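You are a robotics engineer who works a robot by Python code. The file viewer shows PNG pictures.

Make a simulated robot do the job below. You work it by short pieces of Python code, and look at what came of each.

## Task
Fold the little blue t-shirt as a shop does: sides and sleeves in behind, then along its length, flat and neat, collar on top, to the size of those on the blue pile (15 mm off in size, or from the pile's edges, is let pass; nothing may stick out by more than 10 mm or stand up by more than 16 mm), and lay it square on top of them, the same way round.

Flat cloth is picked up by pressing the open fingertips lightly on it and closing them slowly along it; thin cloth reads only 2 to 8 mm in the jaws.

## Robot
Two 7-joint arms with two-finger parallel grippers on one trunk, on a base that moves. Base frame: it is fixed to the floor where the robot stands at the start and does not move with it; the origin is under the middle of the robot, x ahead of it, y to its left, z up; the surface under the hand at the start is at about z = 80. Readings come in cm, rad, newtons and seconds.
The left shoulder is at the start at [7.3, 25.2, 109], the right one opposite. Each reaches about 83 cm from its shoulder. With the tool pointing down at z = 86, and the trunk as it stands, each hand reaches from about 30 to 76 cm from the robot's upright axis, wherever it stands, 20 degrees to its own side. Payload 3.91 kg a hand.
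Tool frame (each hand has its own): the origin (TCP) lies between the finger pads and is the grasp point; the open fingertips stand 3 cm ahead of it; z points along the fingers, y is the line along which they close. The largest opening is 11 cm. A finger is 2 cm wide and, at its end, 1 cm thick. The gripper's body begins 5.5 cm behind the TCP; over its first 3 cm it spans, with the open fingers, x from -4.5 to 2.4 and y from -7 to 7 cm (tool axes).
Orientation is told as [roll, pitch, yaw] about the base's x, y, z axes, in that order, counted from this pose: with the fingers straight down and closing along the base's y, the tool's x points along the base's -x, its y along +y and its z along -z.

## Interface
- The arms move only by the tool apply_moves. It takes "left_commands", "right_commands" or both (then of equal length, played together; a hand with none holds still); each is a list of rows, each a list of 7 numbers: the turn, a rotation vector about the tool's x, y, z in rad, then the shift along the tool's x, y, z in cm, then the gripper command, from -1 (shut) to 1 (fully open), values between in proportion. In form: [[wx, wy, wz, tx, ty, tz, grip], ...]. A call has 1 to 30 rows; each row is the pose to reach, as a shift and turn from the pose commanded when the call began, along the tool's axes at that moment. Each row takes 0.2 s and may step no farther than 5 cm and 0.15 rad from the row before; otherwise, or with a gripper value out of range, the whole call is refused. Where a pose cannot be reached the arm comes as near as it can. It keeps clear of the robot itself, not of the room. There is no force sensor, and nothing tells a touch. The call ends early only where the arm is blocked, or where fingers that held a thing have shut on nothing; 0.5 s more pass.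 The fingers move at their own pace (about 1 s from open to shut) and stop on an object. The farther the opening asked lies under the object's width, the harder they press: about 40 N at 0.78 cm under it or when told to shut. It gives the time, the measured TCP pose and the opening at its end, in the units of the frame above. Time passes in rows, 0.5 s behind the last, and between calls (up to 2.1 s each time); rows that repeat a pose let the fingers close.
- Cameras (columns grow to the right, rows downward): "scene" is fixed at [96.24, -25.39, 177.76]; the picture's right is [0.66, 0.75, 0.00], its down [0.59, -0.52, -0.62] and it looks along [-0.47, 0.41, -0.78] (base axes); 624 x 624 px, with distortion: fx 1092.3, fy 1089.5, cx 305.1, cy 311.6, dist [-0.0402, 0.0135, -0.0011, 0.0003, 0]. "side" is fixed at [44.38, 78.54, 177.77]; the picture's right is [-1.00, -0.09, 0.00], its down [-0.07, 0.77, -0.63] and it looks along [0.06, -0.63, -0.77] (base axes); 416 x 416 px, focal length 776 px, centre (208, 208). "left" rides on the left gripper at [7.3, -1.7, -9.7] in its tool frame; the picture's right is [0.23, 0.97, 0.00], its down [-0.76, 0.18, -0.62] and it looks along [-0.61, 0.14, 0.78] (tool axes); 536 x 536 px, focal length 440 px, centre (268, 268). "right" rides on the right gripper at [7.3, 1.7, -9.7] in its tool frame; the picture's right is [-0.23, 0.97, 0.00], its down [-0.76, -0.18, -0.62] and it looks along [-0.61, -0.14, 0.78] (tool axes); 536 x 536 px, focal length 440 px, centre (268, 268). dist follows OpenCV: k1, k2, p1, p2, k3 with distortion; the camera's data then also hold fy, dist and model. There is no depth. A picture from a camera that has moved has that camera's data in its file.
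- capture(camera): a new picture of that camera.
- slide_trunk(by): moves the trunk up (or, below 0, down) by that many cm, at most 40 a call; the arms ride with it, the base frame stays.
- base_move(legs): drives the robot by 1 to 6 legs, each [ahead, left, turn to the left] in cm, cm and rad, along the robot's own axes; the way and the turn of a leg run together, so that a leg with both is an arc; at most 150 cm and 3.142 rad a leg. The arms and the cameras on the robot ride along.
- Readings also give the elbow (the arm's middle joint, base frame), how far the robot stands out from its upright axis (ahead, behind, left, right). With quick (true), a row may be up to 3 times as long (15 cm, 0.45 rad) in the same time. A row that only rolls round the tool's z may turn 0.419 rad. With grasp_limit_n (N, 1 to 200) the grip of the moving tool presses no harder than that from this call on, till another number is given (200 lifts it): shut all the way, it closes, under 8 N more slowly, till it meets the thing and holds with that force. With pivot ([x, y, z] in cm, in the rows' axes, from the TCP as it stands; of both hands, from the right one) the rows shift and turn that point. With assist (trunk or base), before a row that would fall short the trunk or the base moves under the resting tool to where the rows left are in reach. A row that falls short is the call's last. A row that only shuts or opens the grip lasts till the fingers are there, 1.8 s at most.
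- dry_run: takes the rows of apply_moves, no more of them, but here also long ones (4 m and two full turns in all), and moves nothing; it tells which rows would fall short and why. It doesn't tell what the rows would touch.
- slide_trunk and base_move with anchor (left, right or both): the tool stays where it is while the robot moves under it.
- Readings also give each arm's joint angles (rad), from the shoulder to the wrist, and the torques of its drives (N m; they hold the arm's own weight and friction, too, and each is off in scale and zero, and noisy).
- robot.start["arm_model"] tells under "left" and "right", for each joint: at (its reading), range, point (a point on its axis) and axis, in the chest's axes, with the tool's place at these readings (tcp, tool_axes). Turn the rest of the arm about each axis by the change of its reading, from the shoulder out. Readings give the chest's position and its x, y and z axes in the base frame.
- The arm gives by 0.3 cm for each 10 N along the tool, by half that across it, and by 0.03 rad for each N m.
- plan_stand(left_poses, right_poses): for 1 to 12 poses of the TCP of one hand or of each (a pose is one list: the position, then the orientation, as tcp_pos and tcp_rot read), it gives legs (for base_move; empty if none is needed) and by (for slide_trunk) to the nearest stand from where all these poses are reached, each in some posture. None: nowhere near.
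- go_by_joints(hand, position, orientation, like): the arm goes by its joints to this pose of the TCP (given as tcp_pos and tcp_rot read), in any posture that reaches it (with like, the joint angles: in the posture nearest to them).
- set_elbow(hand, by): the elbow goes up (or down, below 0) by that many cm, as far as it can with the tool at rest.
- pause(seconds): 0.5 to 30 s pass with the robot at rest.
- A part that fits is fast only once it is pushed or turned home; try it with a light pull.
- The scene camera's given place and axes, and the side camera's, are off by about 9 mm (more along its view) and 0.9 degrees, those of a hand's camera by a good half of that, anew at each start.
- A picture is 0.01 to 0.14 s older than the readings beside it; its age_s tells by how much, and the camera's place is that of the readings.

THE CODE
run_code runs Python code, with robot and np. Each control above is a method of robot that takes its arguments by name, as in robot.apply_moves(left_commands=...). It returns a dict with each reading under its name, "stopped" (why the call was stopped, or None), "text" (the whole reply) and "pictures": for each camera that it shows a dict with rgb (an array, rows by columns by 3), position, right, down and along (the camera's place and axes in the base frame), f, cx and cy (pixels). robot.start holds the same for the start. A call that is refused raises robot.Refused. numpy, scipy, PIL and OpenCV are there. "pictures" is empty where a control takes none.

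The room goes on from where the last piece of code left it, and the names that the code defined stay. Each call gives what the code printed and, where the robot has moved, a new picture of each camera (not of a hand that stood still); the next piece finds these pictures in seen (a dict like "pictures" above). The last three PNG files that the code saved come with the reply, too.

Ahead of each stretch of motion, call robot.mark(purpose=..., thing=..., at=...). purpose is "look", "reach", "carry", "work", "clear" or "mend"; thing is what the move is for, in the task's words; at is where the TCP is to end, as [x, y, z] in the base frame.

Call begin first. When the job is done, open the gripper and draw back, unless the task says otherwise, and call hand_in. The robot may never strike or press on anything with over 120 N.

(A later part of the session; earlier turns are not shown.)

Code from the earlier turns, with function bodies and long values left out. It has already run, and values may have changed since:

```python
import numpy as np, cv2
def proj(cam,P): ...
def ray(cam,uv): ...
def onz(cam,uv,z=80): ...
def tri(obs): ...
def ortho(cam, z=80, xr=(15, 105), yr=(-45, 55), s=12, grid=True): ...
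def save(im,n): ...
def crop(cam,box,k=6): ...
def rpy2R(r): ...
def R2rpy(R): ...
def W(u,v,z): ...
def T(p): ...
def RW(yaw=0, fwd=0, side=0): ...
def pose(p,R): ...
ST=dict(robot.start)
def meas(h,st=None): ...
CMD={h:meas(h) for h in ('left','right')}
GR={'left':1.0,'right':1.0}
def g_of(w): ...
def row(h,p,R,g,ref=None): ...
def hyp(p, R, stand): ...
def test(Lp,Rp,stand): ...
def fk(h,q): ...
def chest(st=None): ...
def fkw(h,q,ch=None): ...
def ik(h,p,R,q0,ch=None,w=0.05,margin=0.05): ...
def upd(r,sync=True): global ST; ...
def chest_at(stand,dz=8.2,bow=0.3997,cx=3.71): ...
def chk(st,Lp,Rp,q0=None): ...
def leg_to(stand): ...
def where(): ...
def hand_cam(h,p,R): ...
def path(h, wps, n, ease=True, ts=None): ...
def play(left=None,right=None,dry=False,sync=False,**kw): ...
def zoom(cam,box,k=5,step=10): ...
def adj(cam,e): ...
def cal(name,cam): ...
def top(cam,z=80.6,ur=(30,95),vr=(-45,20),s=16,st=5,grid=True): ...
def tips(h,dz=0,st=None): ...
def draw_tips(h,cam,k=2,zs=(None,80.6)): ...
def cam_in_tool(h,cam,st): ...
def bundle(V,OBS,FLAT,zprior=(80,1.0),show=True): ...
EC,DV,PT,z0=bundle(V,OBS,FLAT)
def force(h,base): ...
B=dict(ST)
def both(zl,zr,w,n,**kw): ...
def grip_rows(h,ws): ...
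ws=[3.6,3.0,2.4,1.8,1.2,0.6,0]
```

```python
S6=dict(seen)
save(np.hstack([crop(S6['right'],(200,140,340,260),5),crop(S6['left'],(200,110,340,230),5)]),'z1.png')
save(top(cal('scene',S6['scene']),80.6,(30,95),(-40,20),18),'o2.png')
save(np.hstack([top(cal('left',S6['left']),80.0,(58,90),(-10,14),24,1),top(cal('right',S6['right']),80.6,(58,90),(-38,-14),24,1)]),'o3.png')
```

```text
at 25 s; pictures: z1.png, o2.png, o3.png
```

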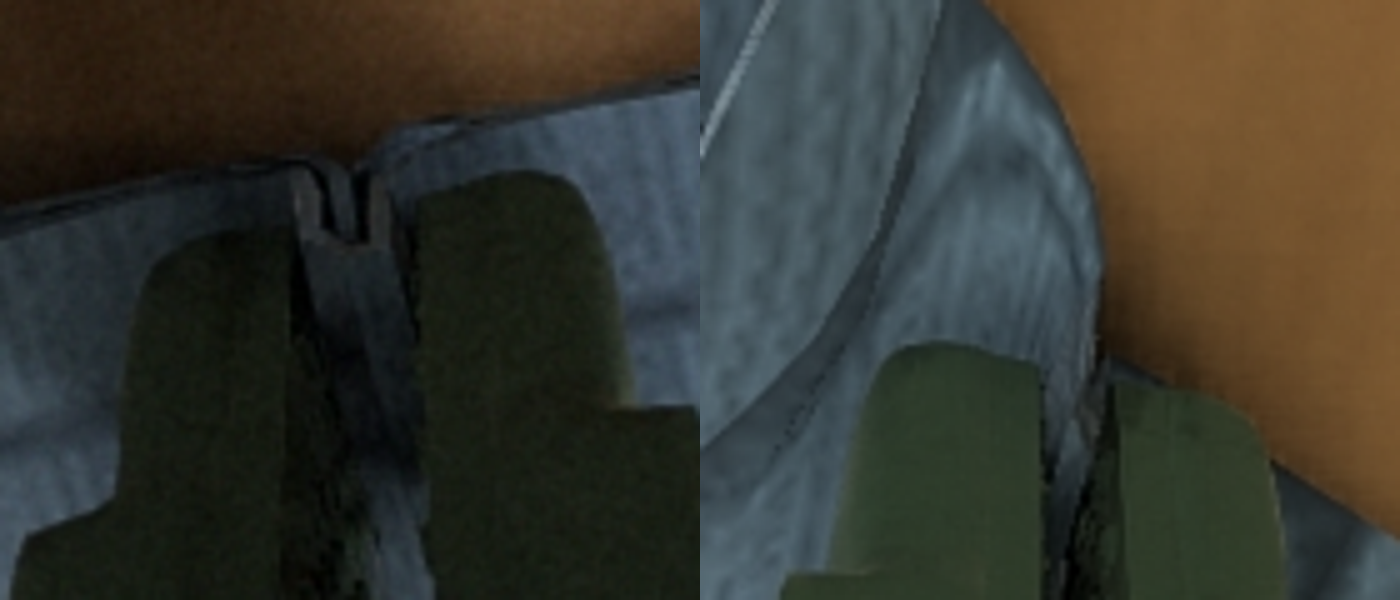

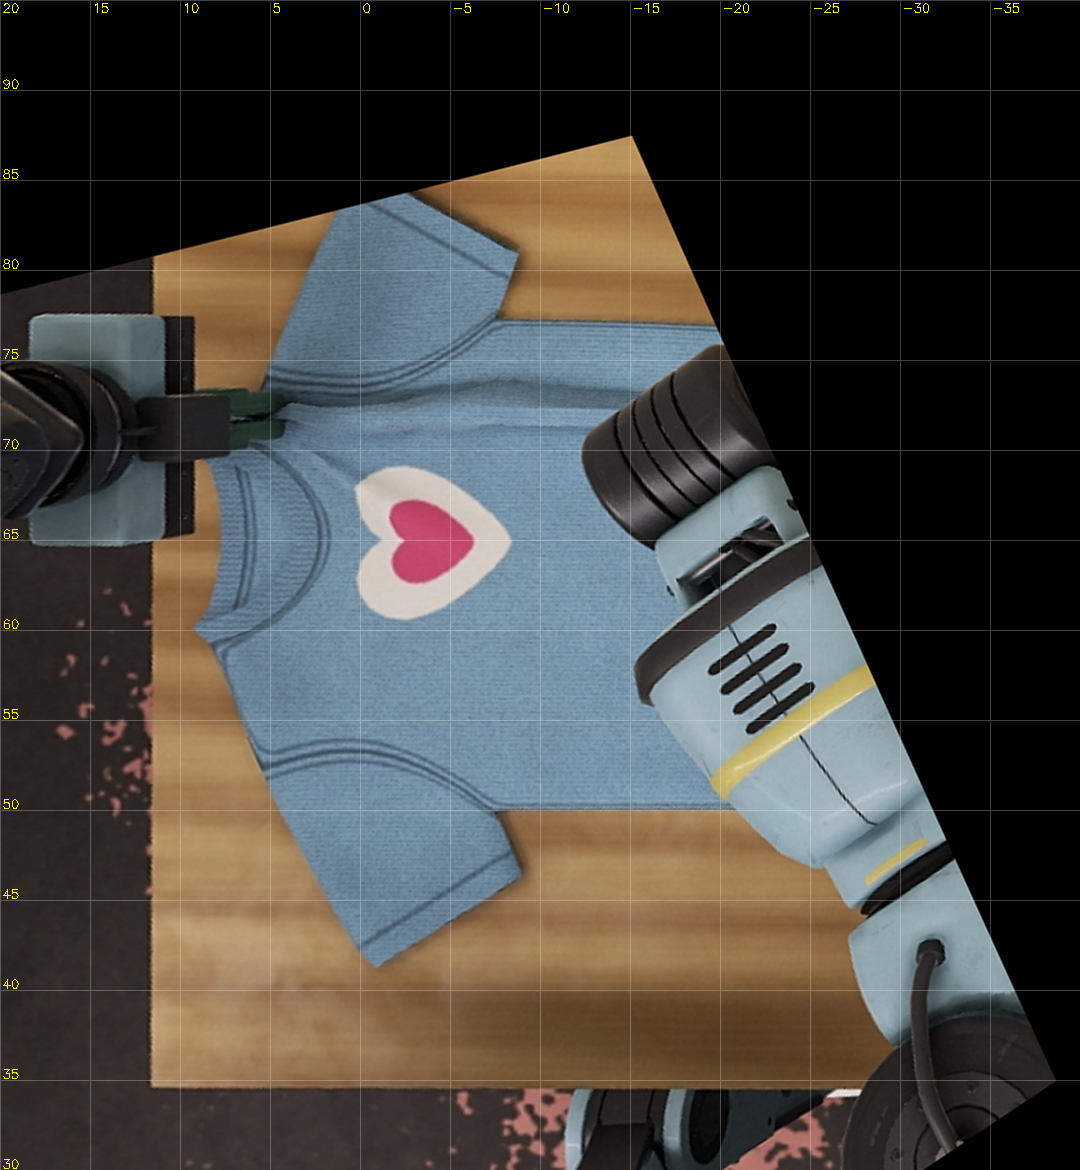

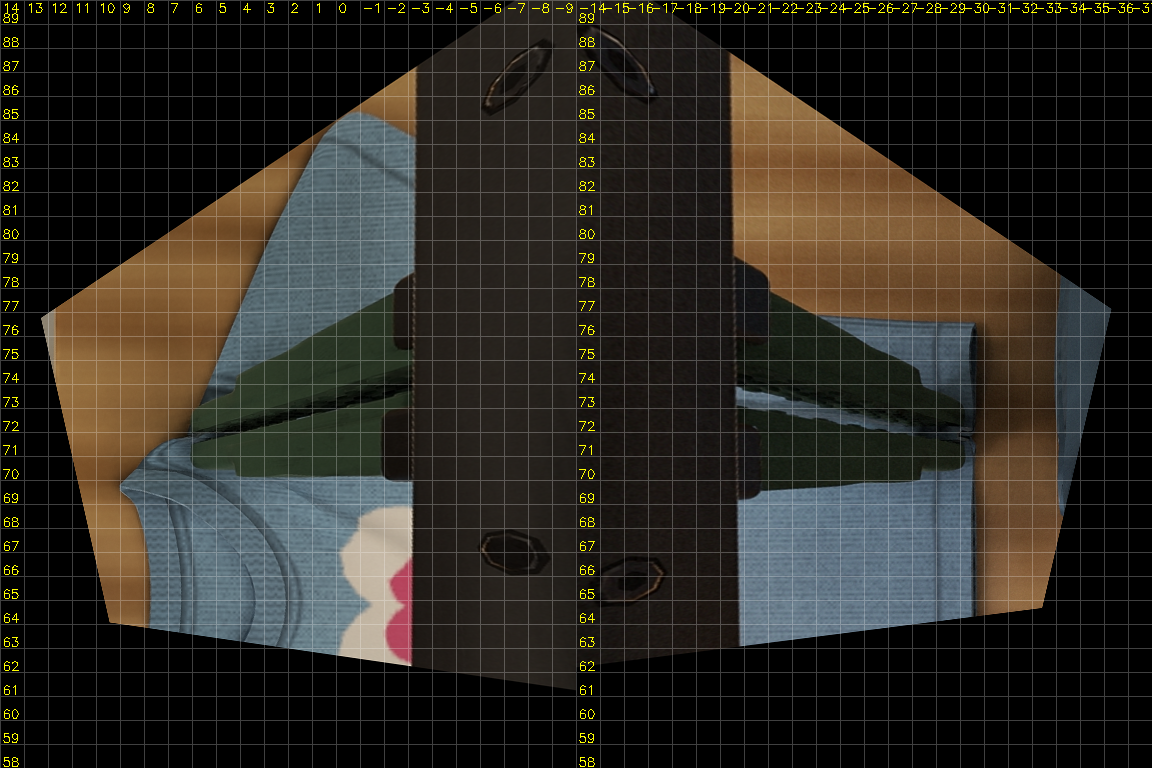

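```python
def tipW(u,v,z,R): return W(u,v,z)-3*R[:,2]
ZL,ZR=79.86,80.5   # fingertip height on the pressed cloth, by each arm's own reckoning
def pair(wps,n,vl=4.95,vr=-29.2,w=0,**kw):
    l=path('left',[(tipW(u,vl,ZL+hh,RW(-90,t)),RW(-90,t),w) for u,hh,t in wps],n,**kw)
    rr=path('right',[(tipW(u,vr,ZR+hh,RW(90,t)),RW(90,t),w) for u,hh,t in wps],n,**kw)
    return l,rr
l,rr=pair([(72.3,8,0),(75,21,10),(79.5,33.5,25)],20,vl=5.0,vr=-29.3)
t=play(l,rr,dry=True)
if 'every row' in t:
    robot.mark(purpose='work',thing='blue t-shirt: turn over and fold first side',at=list(rr[-1][0]))
    r=play(l,rr); where()
```

```text
every row is in reach
stand [  8.7 -10.3] 0.0
left [ 78.21   4.93 116.03] cmd [ 78.23   5.   116.08] z-axis [ 0.42  0.   -0.91] w 0.32 q [2.154, 0.304, -1.384, 1.007, 1.311, -1.536, -0.89] tq [29.59, 1.47, 5.06, 1.29, -0.23, 0.47, 0.08]
right [ 78.19 -29.3  116.69] cmd [ 78.23 -29.3  116.72] z-axis [ 0.42  0.   -0.91] w 0.32 q [2.206, 0.387, -1.471, 1.035, 1.4, -1.496, -0.93] tq [21.2, -0.96, 4.68, 1.53, -0.18, -0.1, 0.01]
at 30 s; pictures: scene, right, left, side
```

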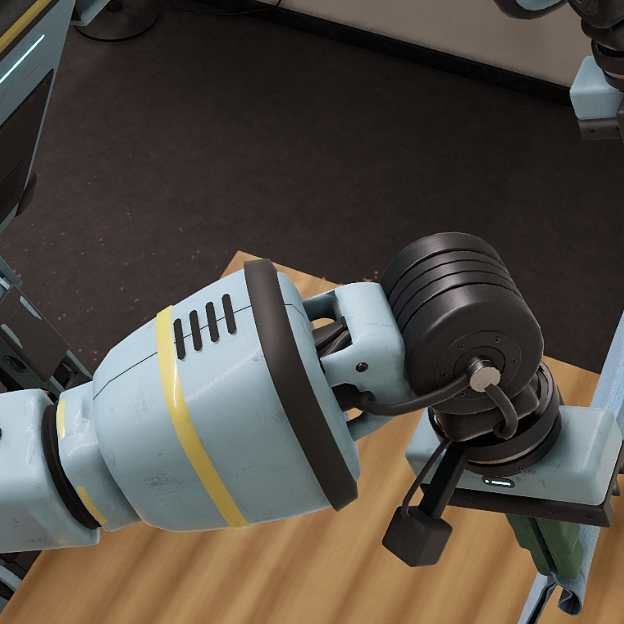

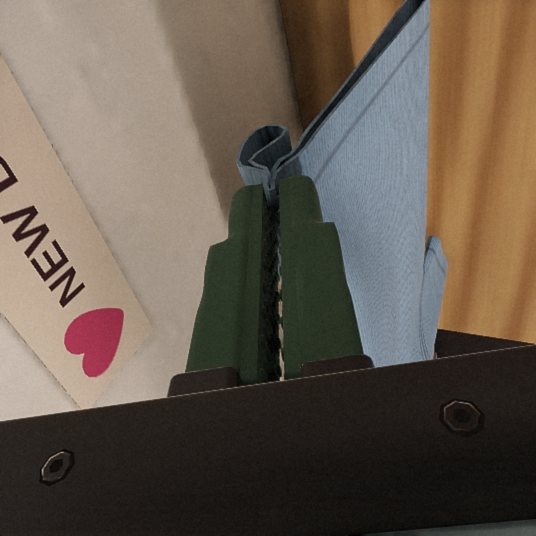

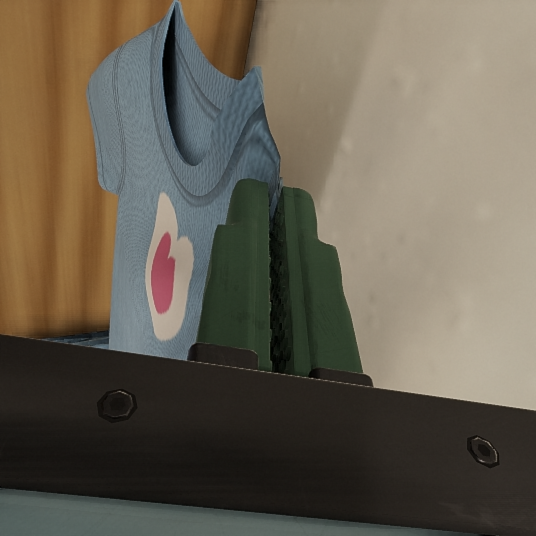

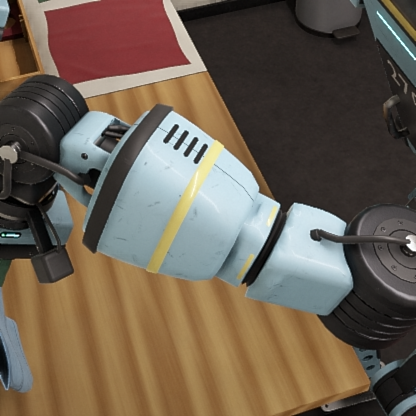

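```python
S7=dict(seen)
def bright(im,g=0.6): return (255*(im/255.)**g).astype(np.uint8)
save(bright(crop(S7['right'],(210,90,370,230),8)),'z1.png')
save(np.hstack([bright(crop(S7['scene'],(490,494,624,624),5)),bright(crop(S7['side'],(0,270,100,400),5))]),'z2.png')
```

```text
at 30 s; pictures: z1.png, z2.png
```

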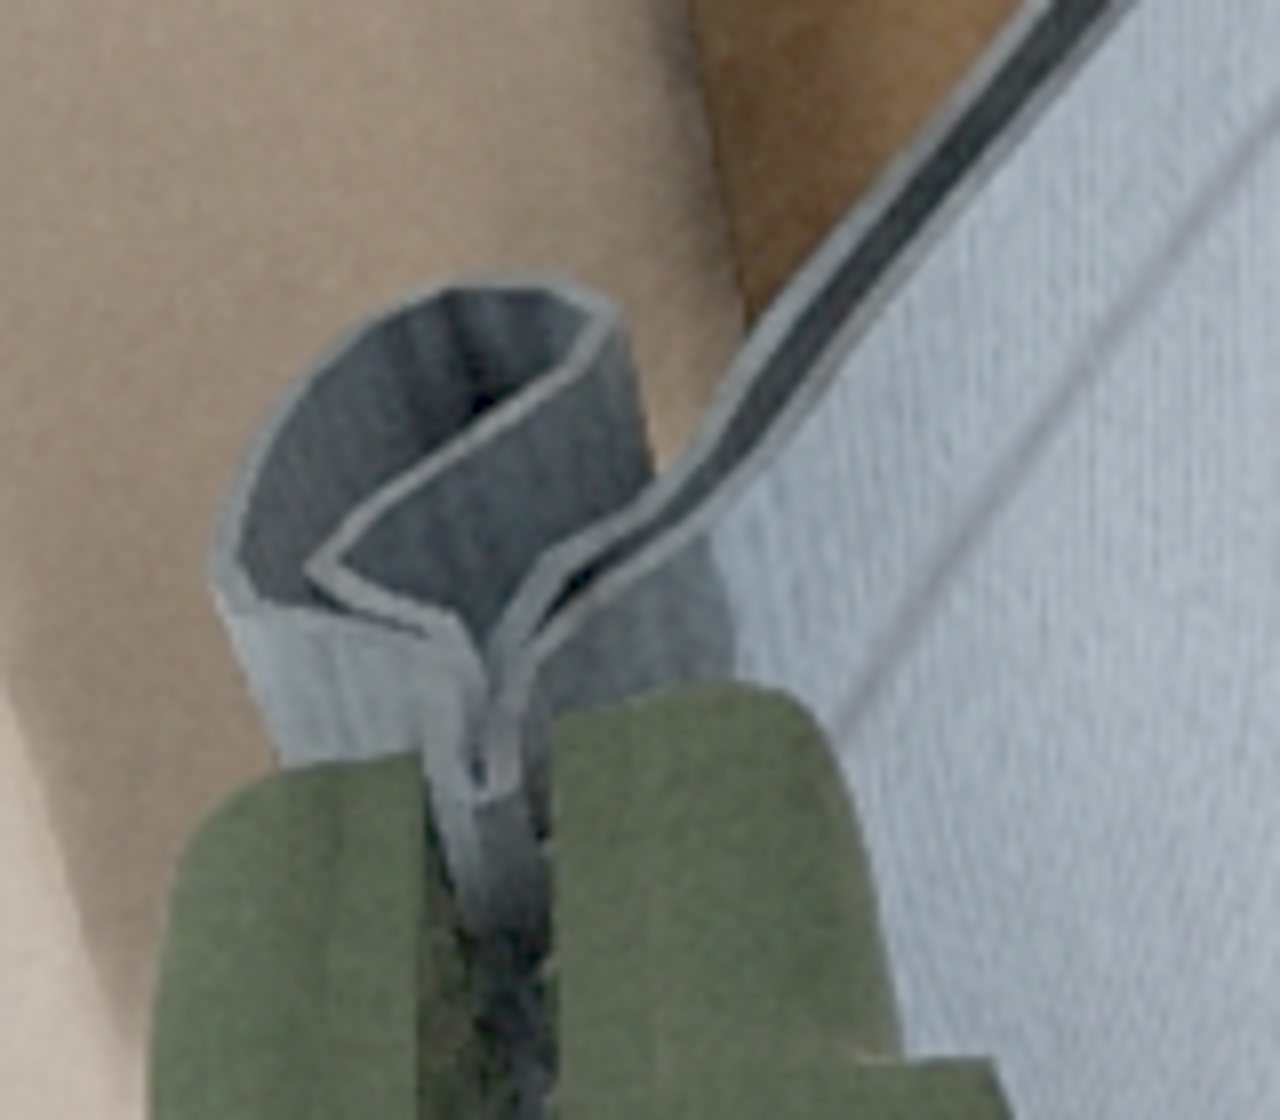

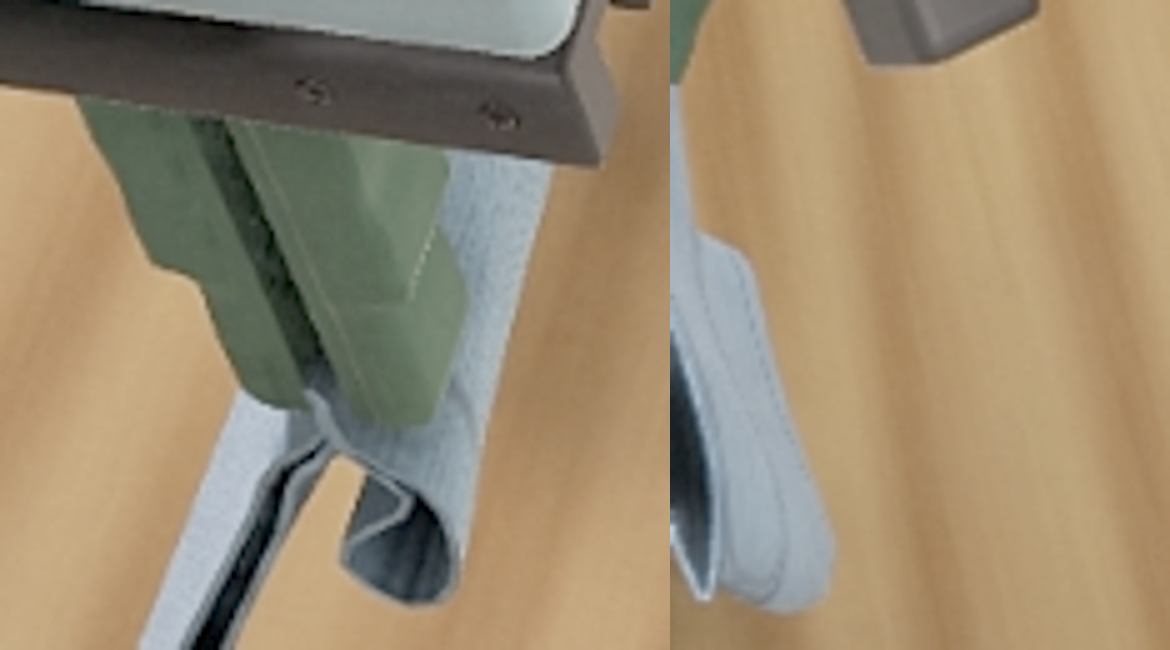

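```python
save(zoom(S7['left'],(70,0,290,350),3),'z1.png')
save(zoom(S7['right'],(380,200,480,370),6),'z2.png')
cl,cr,cs=cal('left',S7['left']),cal('right',S7['right']),cal('side',S7['side'])
for nm,o in [('sleeve top',[(cl,(88,88)),(cs,(29,387))]),('sleeve under',[(cl,(102,190)),(cs,(14,320))]),('collar',[(cl,(177,0)),(cs,(7,390))])]:
    P,e=tri(o); print(nm,T(P).round(1),np.round(e,2),proj(cr,P).round(0))
for v in (0,-4,-9):
    print(v,[ (u,z,proj(cl,W(u,v,z)).round(0).tolist(),proj(cs,W(u,v,z)).round(0).tolist()) for u,z in ((79.5,82),(77,82),(77,87))])
```

```text
sleeve top [79.1 -4.8 76.6] [0.13 0.13] [451. 212.]
sleeve under [ 79.  -12.2  83.3] [0.17 0.17] [444. 187.]
collar [ 79.9   8.4 100.4] [0.07 0.07] [406. 445.]
0 [(79.5, 82, [103.0, 57.0], [27.0, 400.0]), (77, 82, [71.0, 54.0], [45.0, 394.0]), (77, 87, [80.0, 75.0], [39.0, 376.0])]
-4 [(79.5, 82, [103.0, 103.0], [21.0, 374.0]), (77, 82, [73.0, 101.0], [39.0, 369.0]), (77, 87, [82.0, 126.0], [33.0, 350.0])]
-9 [(79.5, 82, [104.0, 153.0], [15.0, 344.0]), (77, 82, [76.0, 153.0], [33.0, 339.0]), (77, 87, [84.0, 180.0], [27.0, 320.0])]
at 30 s; pictures: z1.png, z2.png
```

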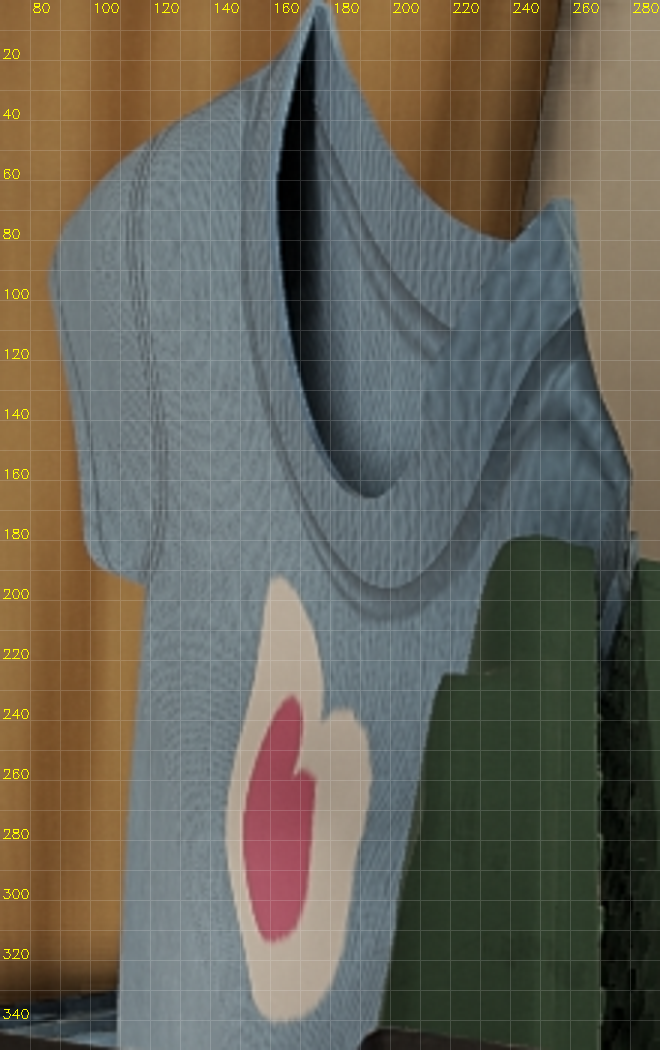

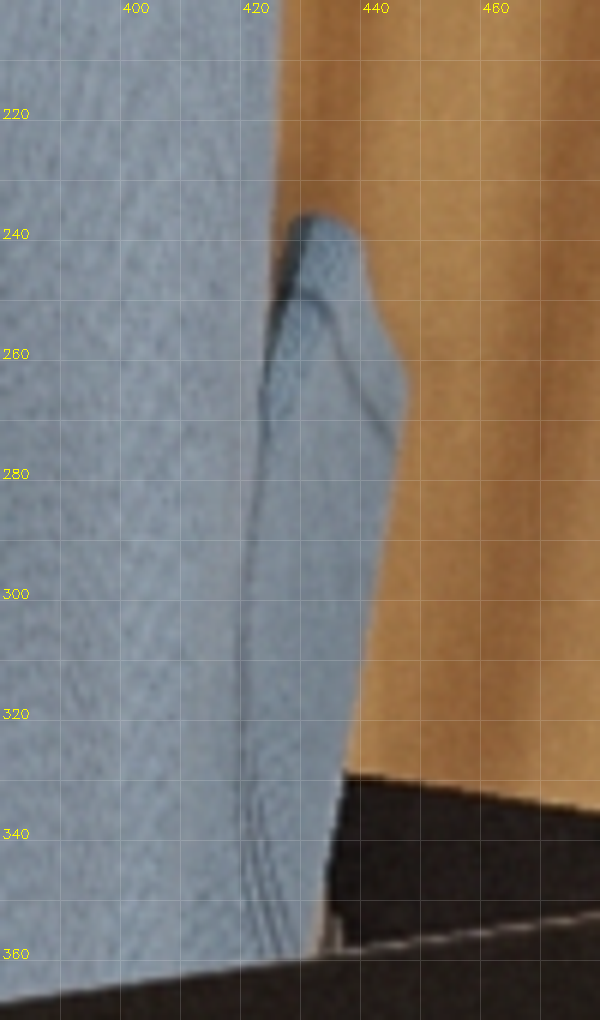

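```python
for uf,tl in((44,35),(44,30),(45,30)):
    l,rr=pair([(75,30.5,27),(68,24,30),(56,12.5,tl),(uf+3.5,4,tl),(uf,1.5,tl)],22,vl=5.0,vr=-29.3)
    t=play(l,rr,dry=True)
    if 'every row' in t:
        print(uf,tl)
        robot.mark(purpose='work',thing='blue t-shirt: turn over and fold first side',at=list(rr[-1][0]))
        r=play(l,rr); where(); break
```

```text
right hand would fall short: row 22 (row 22: joint 4 at its end (1 is at the shoulder); short by 1.3 cm and 0.0 rad; the last pose is in reach with the trunk moved by 5.0 cm; with assist the robot looks for a place from which the rows are in reach)
every row is in reach
44 30
stand [  8.7 -10.3] 0.0
left [42.5   5.06 84.05] cmd [42.5   5.   83.96] z-axis [ 0.5  -0.   -0.87] w 0.32 q [1.513, 0.742, -1.854, 2.461, 0.389, -1.607, 0.241] tq [15.75, 2.52, 4.08, 5.99, -0.27, -0.25, -0.1]
right [ 42.5  -29.39  84.51] cmd [ 42.5 -29.3  84.6] z-axis [ 0.5  -0.01 -0.87] w 0.32 q [1.583, 0.878, -1.923, 2.508, 0.38, -1.52, 0.213] tq [10.52, 0.94, 3.07, 6.13, -0.15, -0.71, -0.14]
at 35 s; pictures: scene, right, left, side
```

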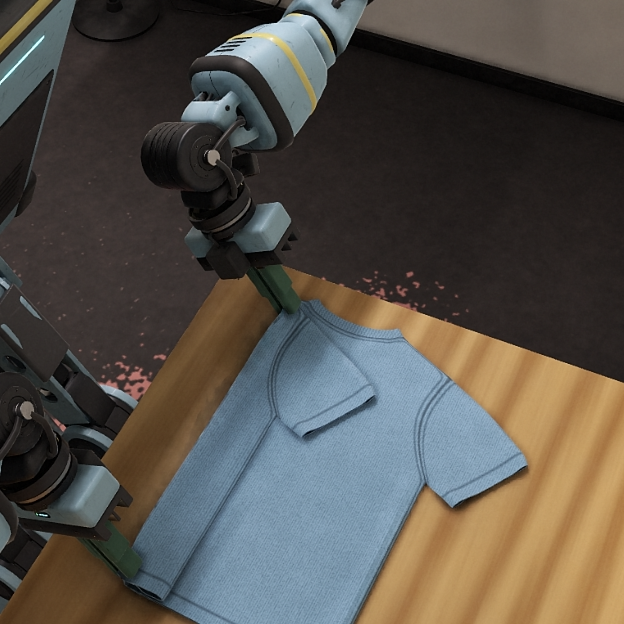

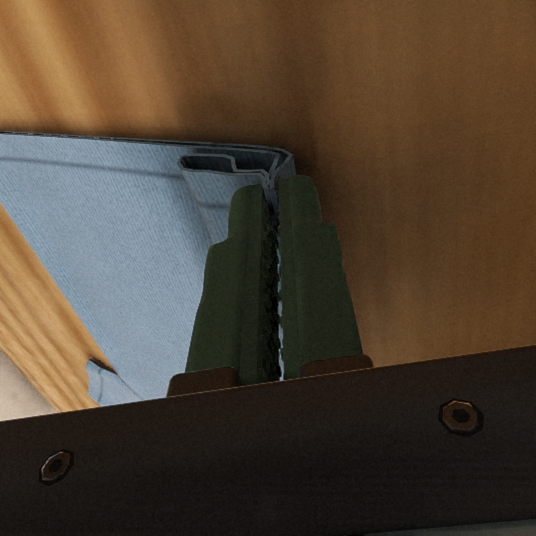

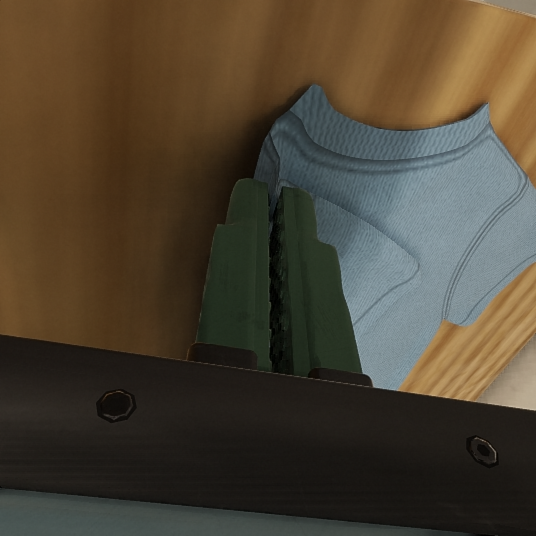

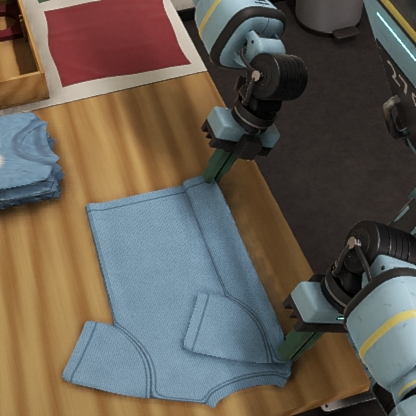

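```python
S8=dict(seen)
def pp(u,v,hh,h,R,w): return (tipW(u,v,(ZL if h=='left' else ZR)+hh,R),R,w)
def seg(h,wps,n,start=None,**kw):
    # path that begins at a given pose instead of the commanded one
    if start is None: return path(h,wps,n,**kw)
    c,g=CMD[h],GR[h]; CMD[h]=(start[0],start[1]); GR[h]=start[2]
    try: return path(h,wps,n,**kw)
    finally: CMD[h],GR[h]=c,g
out={}
for h,v,y in(('left',5.0,-90),('right',-29.3,90)):
    a=path(h,[pp(43.9,v,1.6,h,RW(y,28),3.0)],3,ease=False)
    b=seg(h,[pp(43.3,v,3.5,h,RW(y,18),3.4),pp(45,v,9,h,RW(y,8),4),pp(54,v+(2 if h=='left' else -1),15,h,RW(y,0),4)],9,start=a[-1])
    out[h]=a+b
t=play(out['left'],out['right'],dry=True)
if 'every row' in t:
    robot.mark(purpose='clear',thing='blue t-shirt',at=list(out['right'][-1][0]))
    r=play(out['left'],out['right']); where()
```

```text
every row is in reach
stand [  8.7 -10.3] 0.0
left [54.08  7.   97.93] cmd [54.    7.   97.86] z-axis [-0.  0. -1.] w 3.92 q [1.855, 0.726, -1.45, 1.96, 1.511, -1.648, -0.347] tq [21.84, 0.91, 5.72, 1.71, 0.0, -0.04, 0.06]
right [ 53.99 -30.34  98.52] cmd [ 54.  -30.3  98.5] z-axis [-0. -0. -1.] w 3.92 q [1.965, 0.808, -1.567, 1.983, 1.569, -1.578, -0.394] tq [15.09, 0.17, 5.53, 2.55, 0.03, -0.36, -0.05]
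at 38 s; pictures: scene, right, left, side
```

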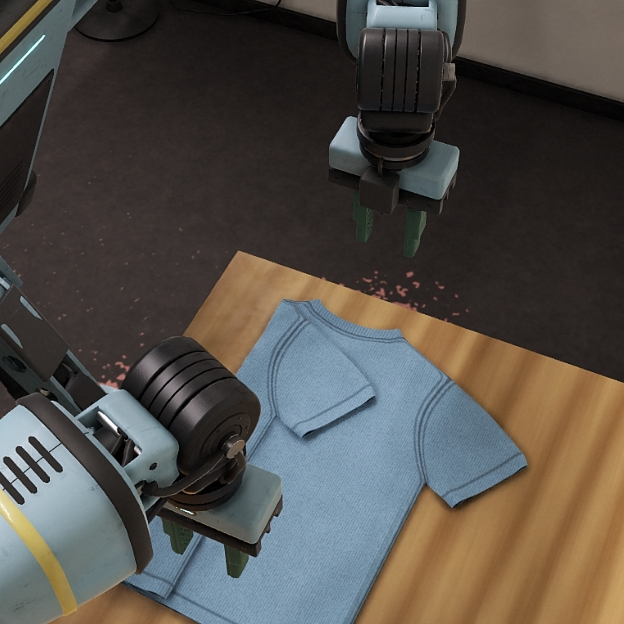

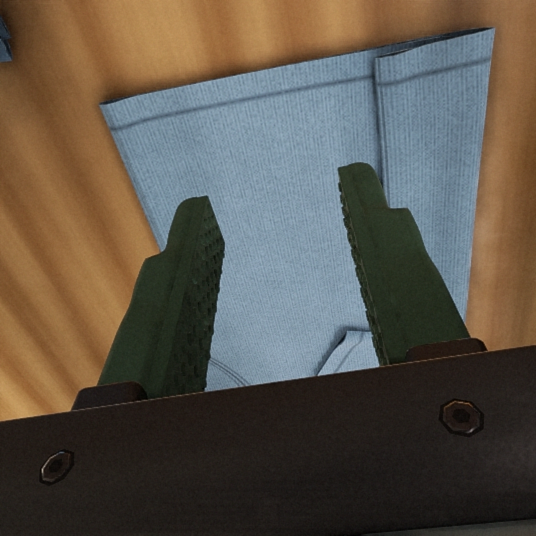

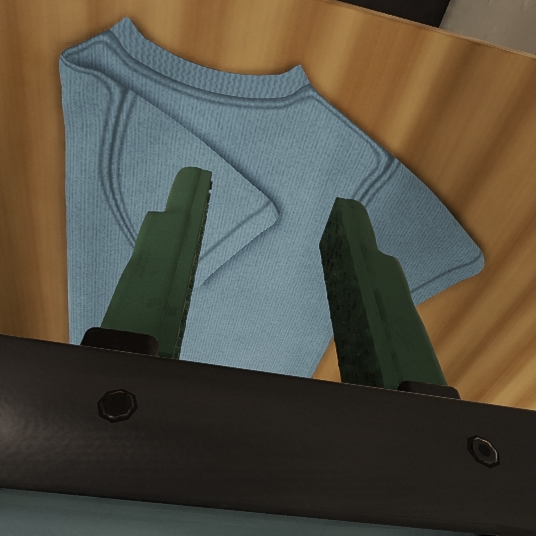

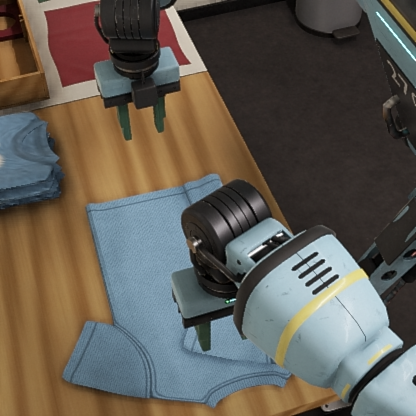

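```python
S9=dict(seen)
save(top(cal('scene',S9['scene']),80.7,(35,80),(-36,14),24,1),'o1.png')
save(top(cal('side',S9['side']),80.7,(35,80),(-36,14),24,1),'o2.png')
save(np.hstack([top(cal('left',S9['left']),80.3,(35,80),(-11,14),24,1),top(cal('right',S9['right']),80.8,(35,80),(-36,-11),24,1)]),'o3.png')
```

```text
at 38 s; pictures: o1.png, o2.png, o3.png
```

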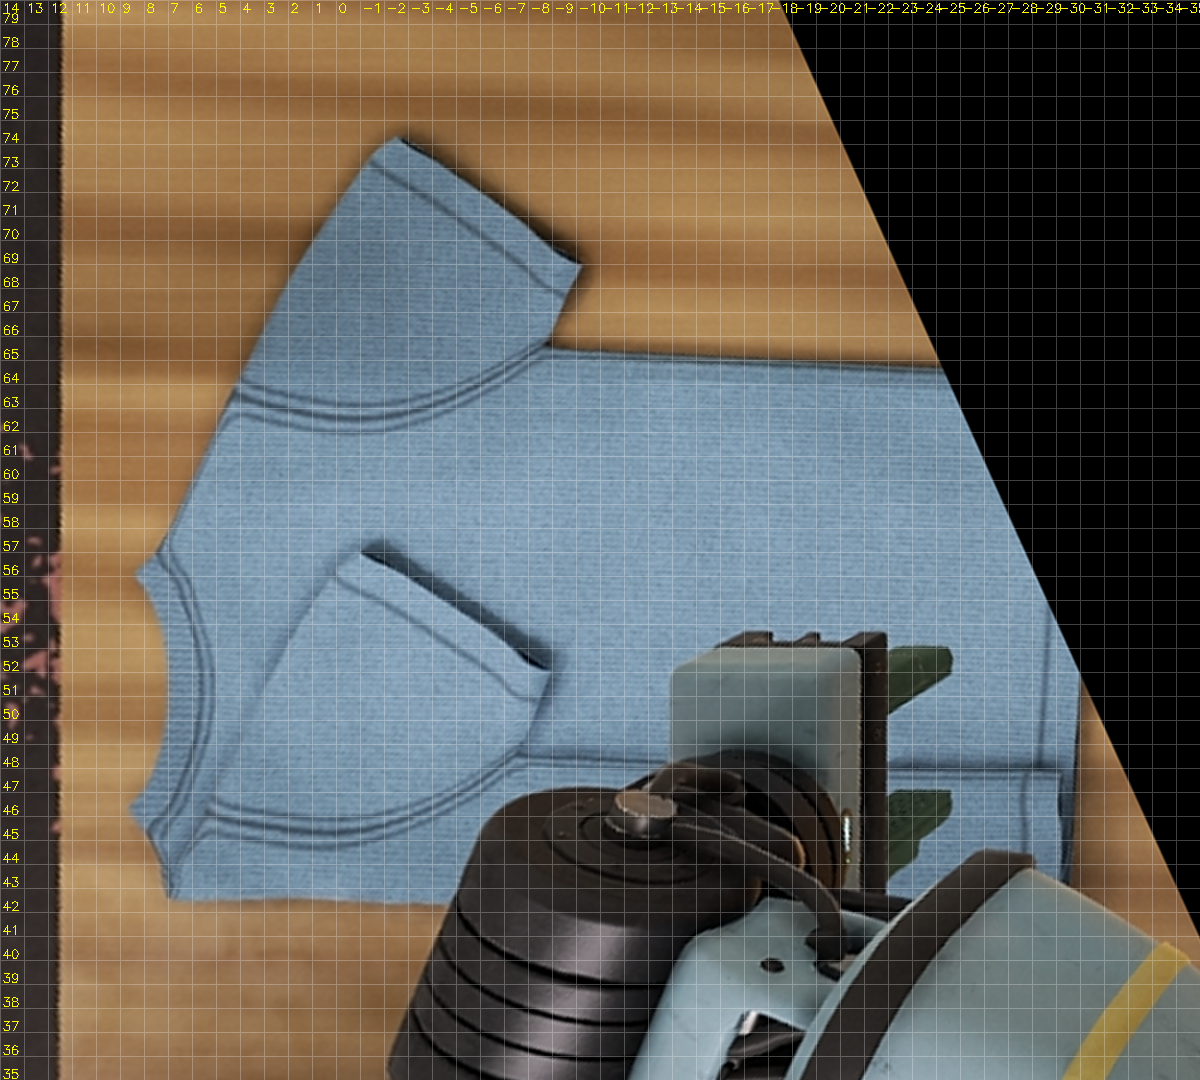

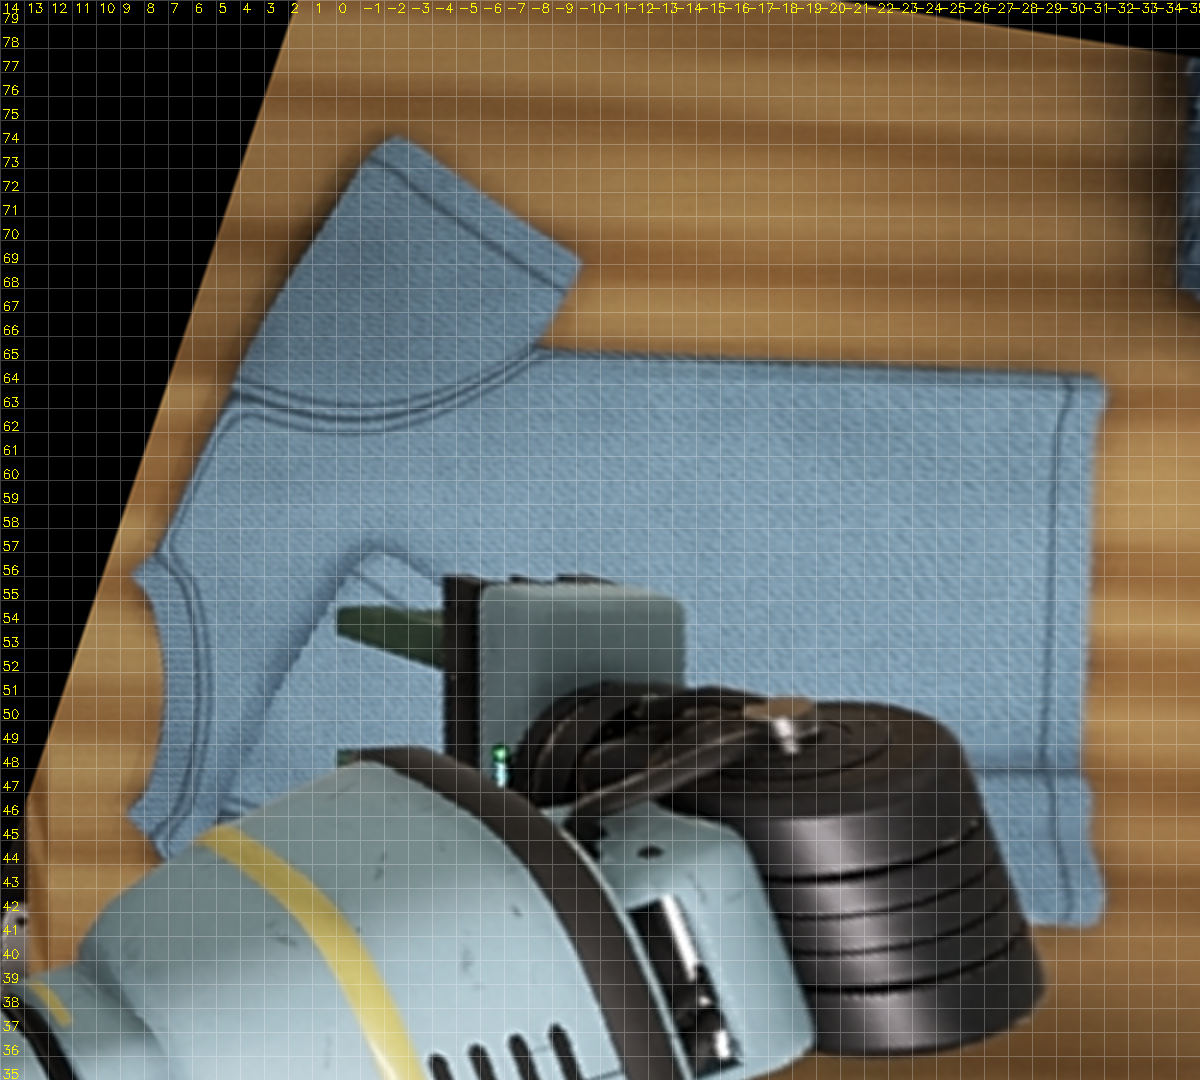

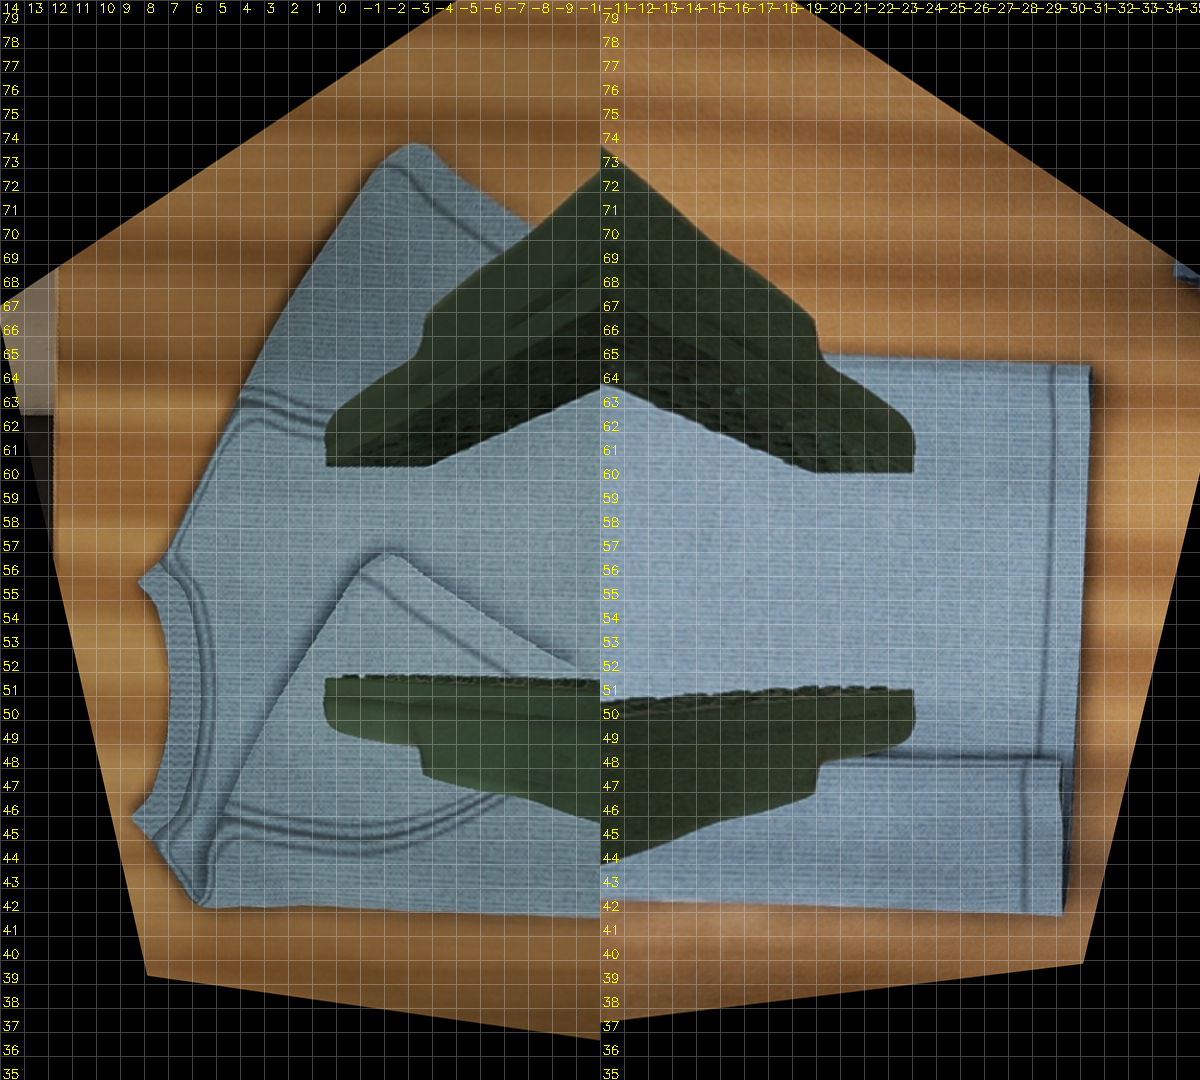

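```python
l=path('left',[pp(67,-1,7,'left',RW(-90),3.4),pp(71.3,-3.0,2.0,'left',RW(-90),3.0)],9)
rr=path('right',[pp(60.5,-29.5,7,'right',RW(90),3.4),pp(62.6,-29.2,2.0,'right',RW(90),2.9)],9)
t=play(l,rr,dry=True)
if 'every row' in t:
    robot.mark(purpose='reach',thing='blue t-shirt, far sleeve and hem corner',at=list(W(62.6,-29.2,83.4)))
    r=play(l,rr); where()
    B=dict(ST)
    P5=r['pictures']
    PT_=PT; PT={}
    save(draw_tips('left',P5['left'],zs=(None,80.1)),'z1.png'); save(draw_tips('right',P5['right'],zs=(None,80.6)),'z2.png')
```

```text
every row is in reach
stand [  8.7 -10.3] 0.0
left [71.19 -2.88 84.78] cmd [71.3  -3.   84.86] z-axis [-0.01  0.   -1.  ] w 3.11 q [1.716, 0.084, -1.525, 0.794, 1.374, -1.419, -0.855] tq [30.09, 0.24, 3.96, 2.6, -0.04, 0.07, 0.03]
right [ 62.53 -29.29  85.42] cmd [ 62.6 -29.2  85.5] z-axis [-0. -0. -1.] w 3.04 q [1.773, 0.602, -1.674, 1.527, 1.415, -1.354, -0.618] tq [18.79, 0.65, 5.27, 2.82, 0.05, -0.5, -0.07]
Traceback (most recent call last):
  File "code31", line 11, in <module>
    save(draw_tips('left',P5['left'],zs=(None,80.1)),'z1.png'); save(draw_tips('right',P5['right'],zs=(None,80.6)),'z2.png')
                          ~~^^^^^^^^
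KeyError: 'left'
at 40 s; pictures: scene, right, left, side
```

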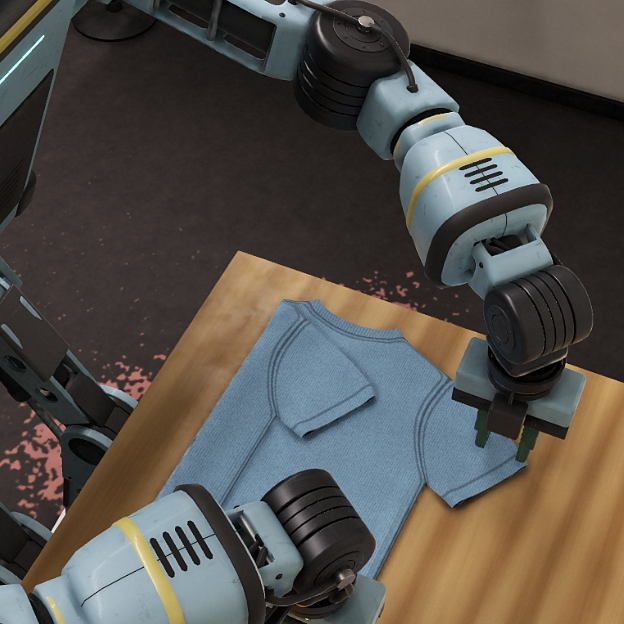

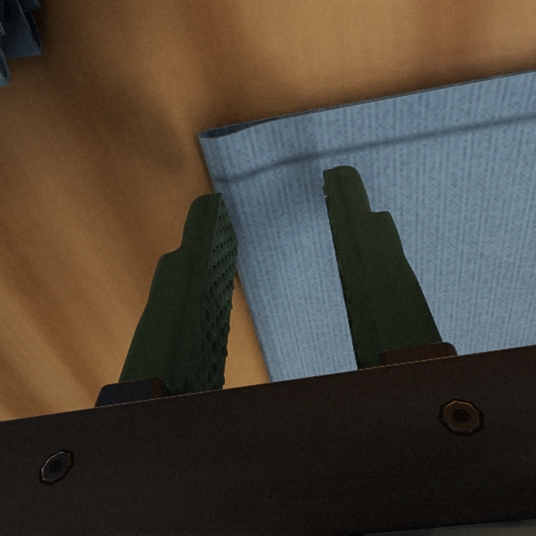

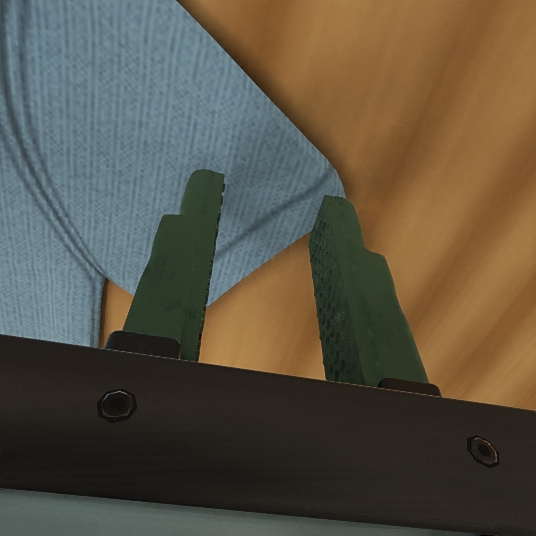

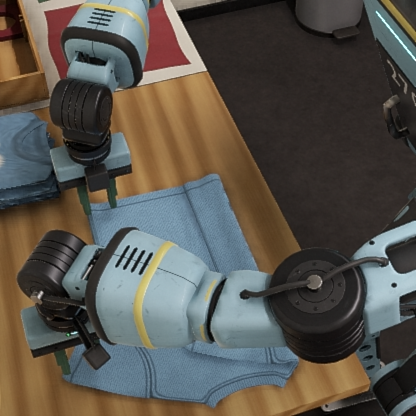

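```python
S10=dict(seen)
save(draw_tips('left',S10['left'],zs=(None,80.3)),'z1.png'); save(draw_tips('right',S10['right'],zs=(None,80.7)),'z2.png')
print(T(onz(cal('right',S10['right']),(198,135),80.9)),T(onz(cal('left',S10['left']),(343,185),80.5)))
```

```text
[ 64.60703584 -31.64481721  80.9       ] [73.66099994 -2.01468201 80.5       ]
at 40 s; pictures: z1.png, z2.png
```

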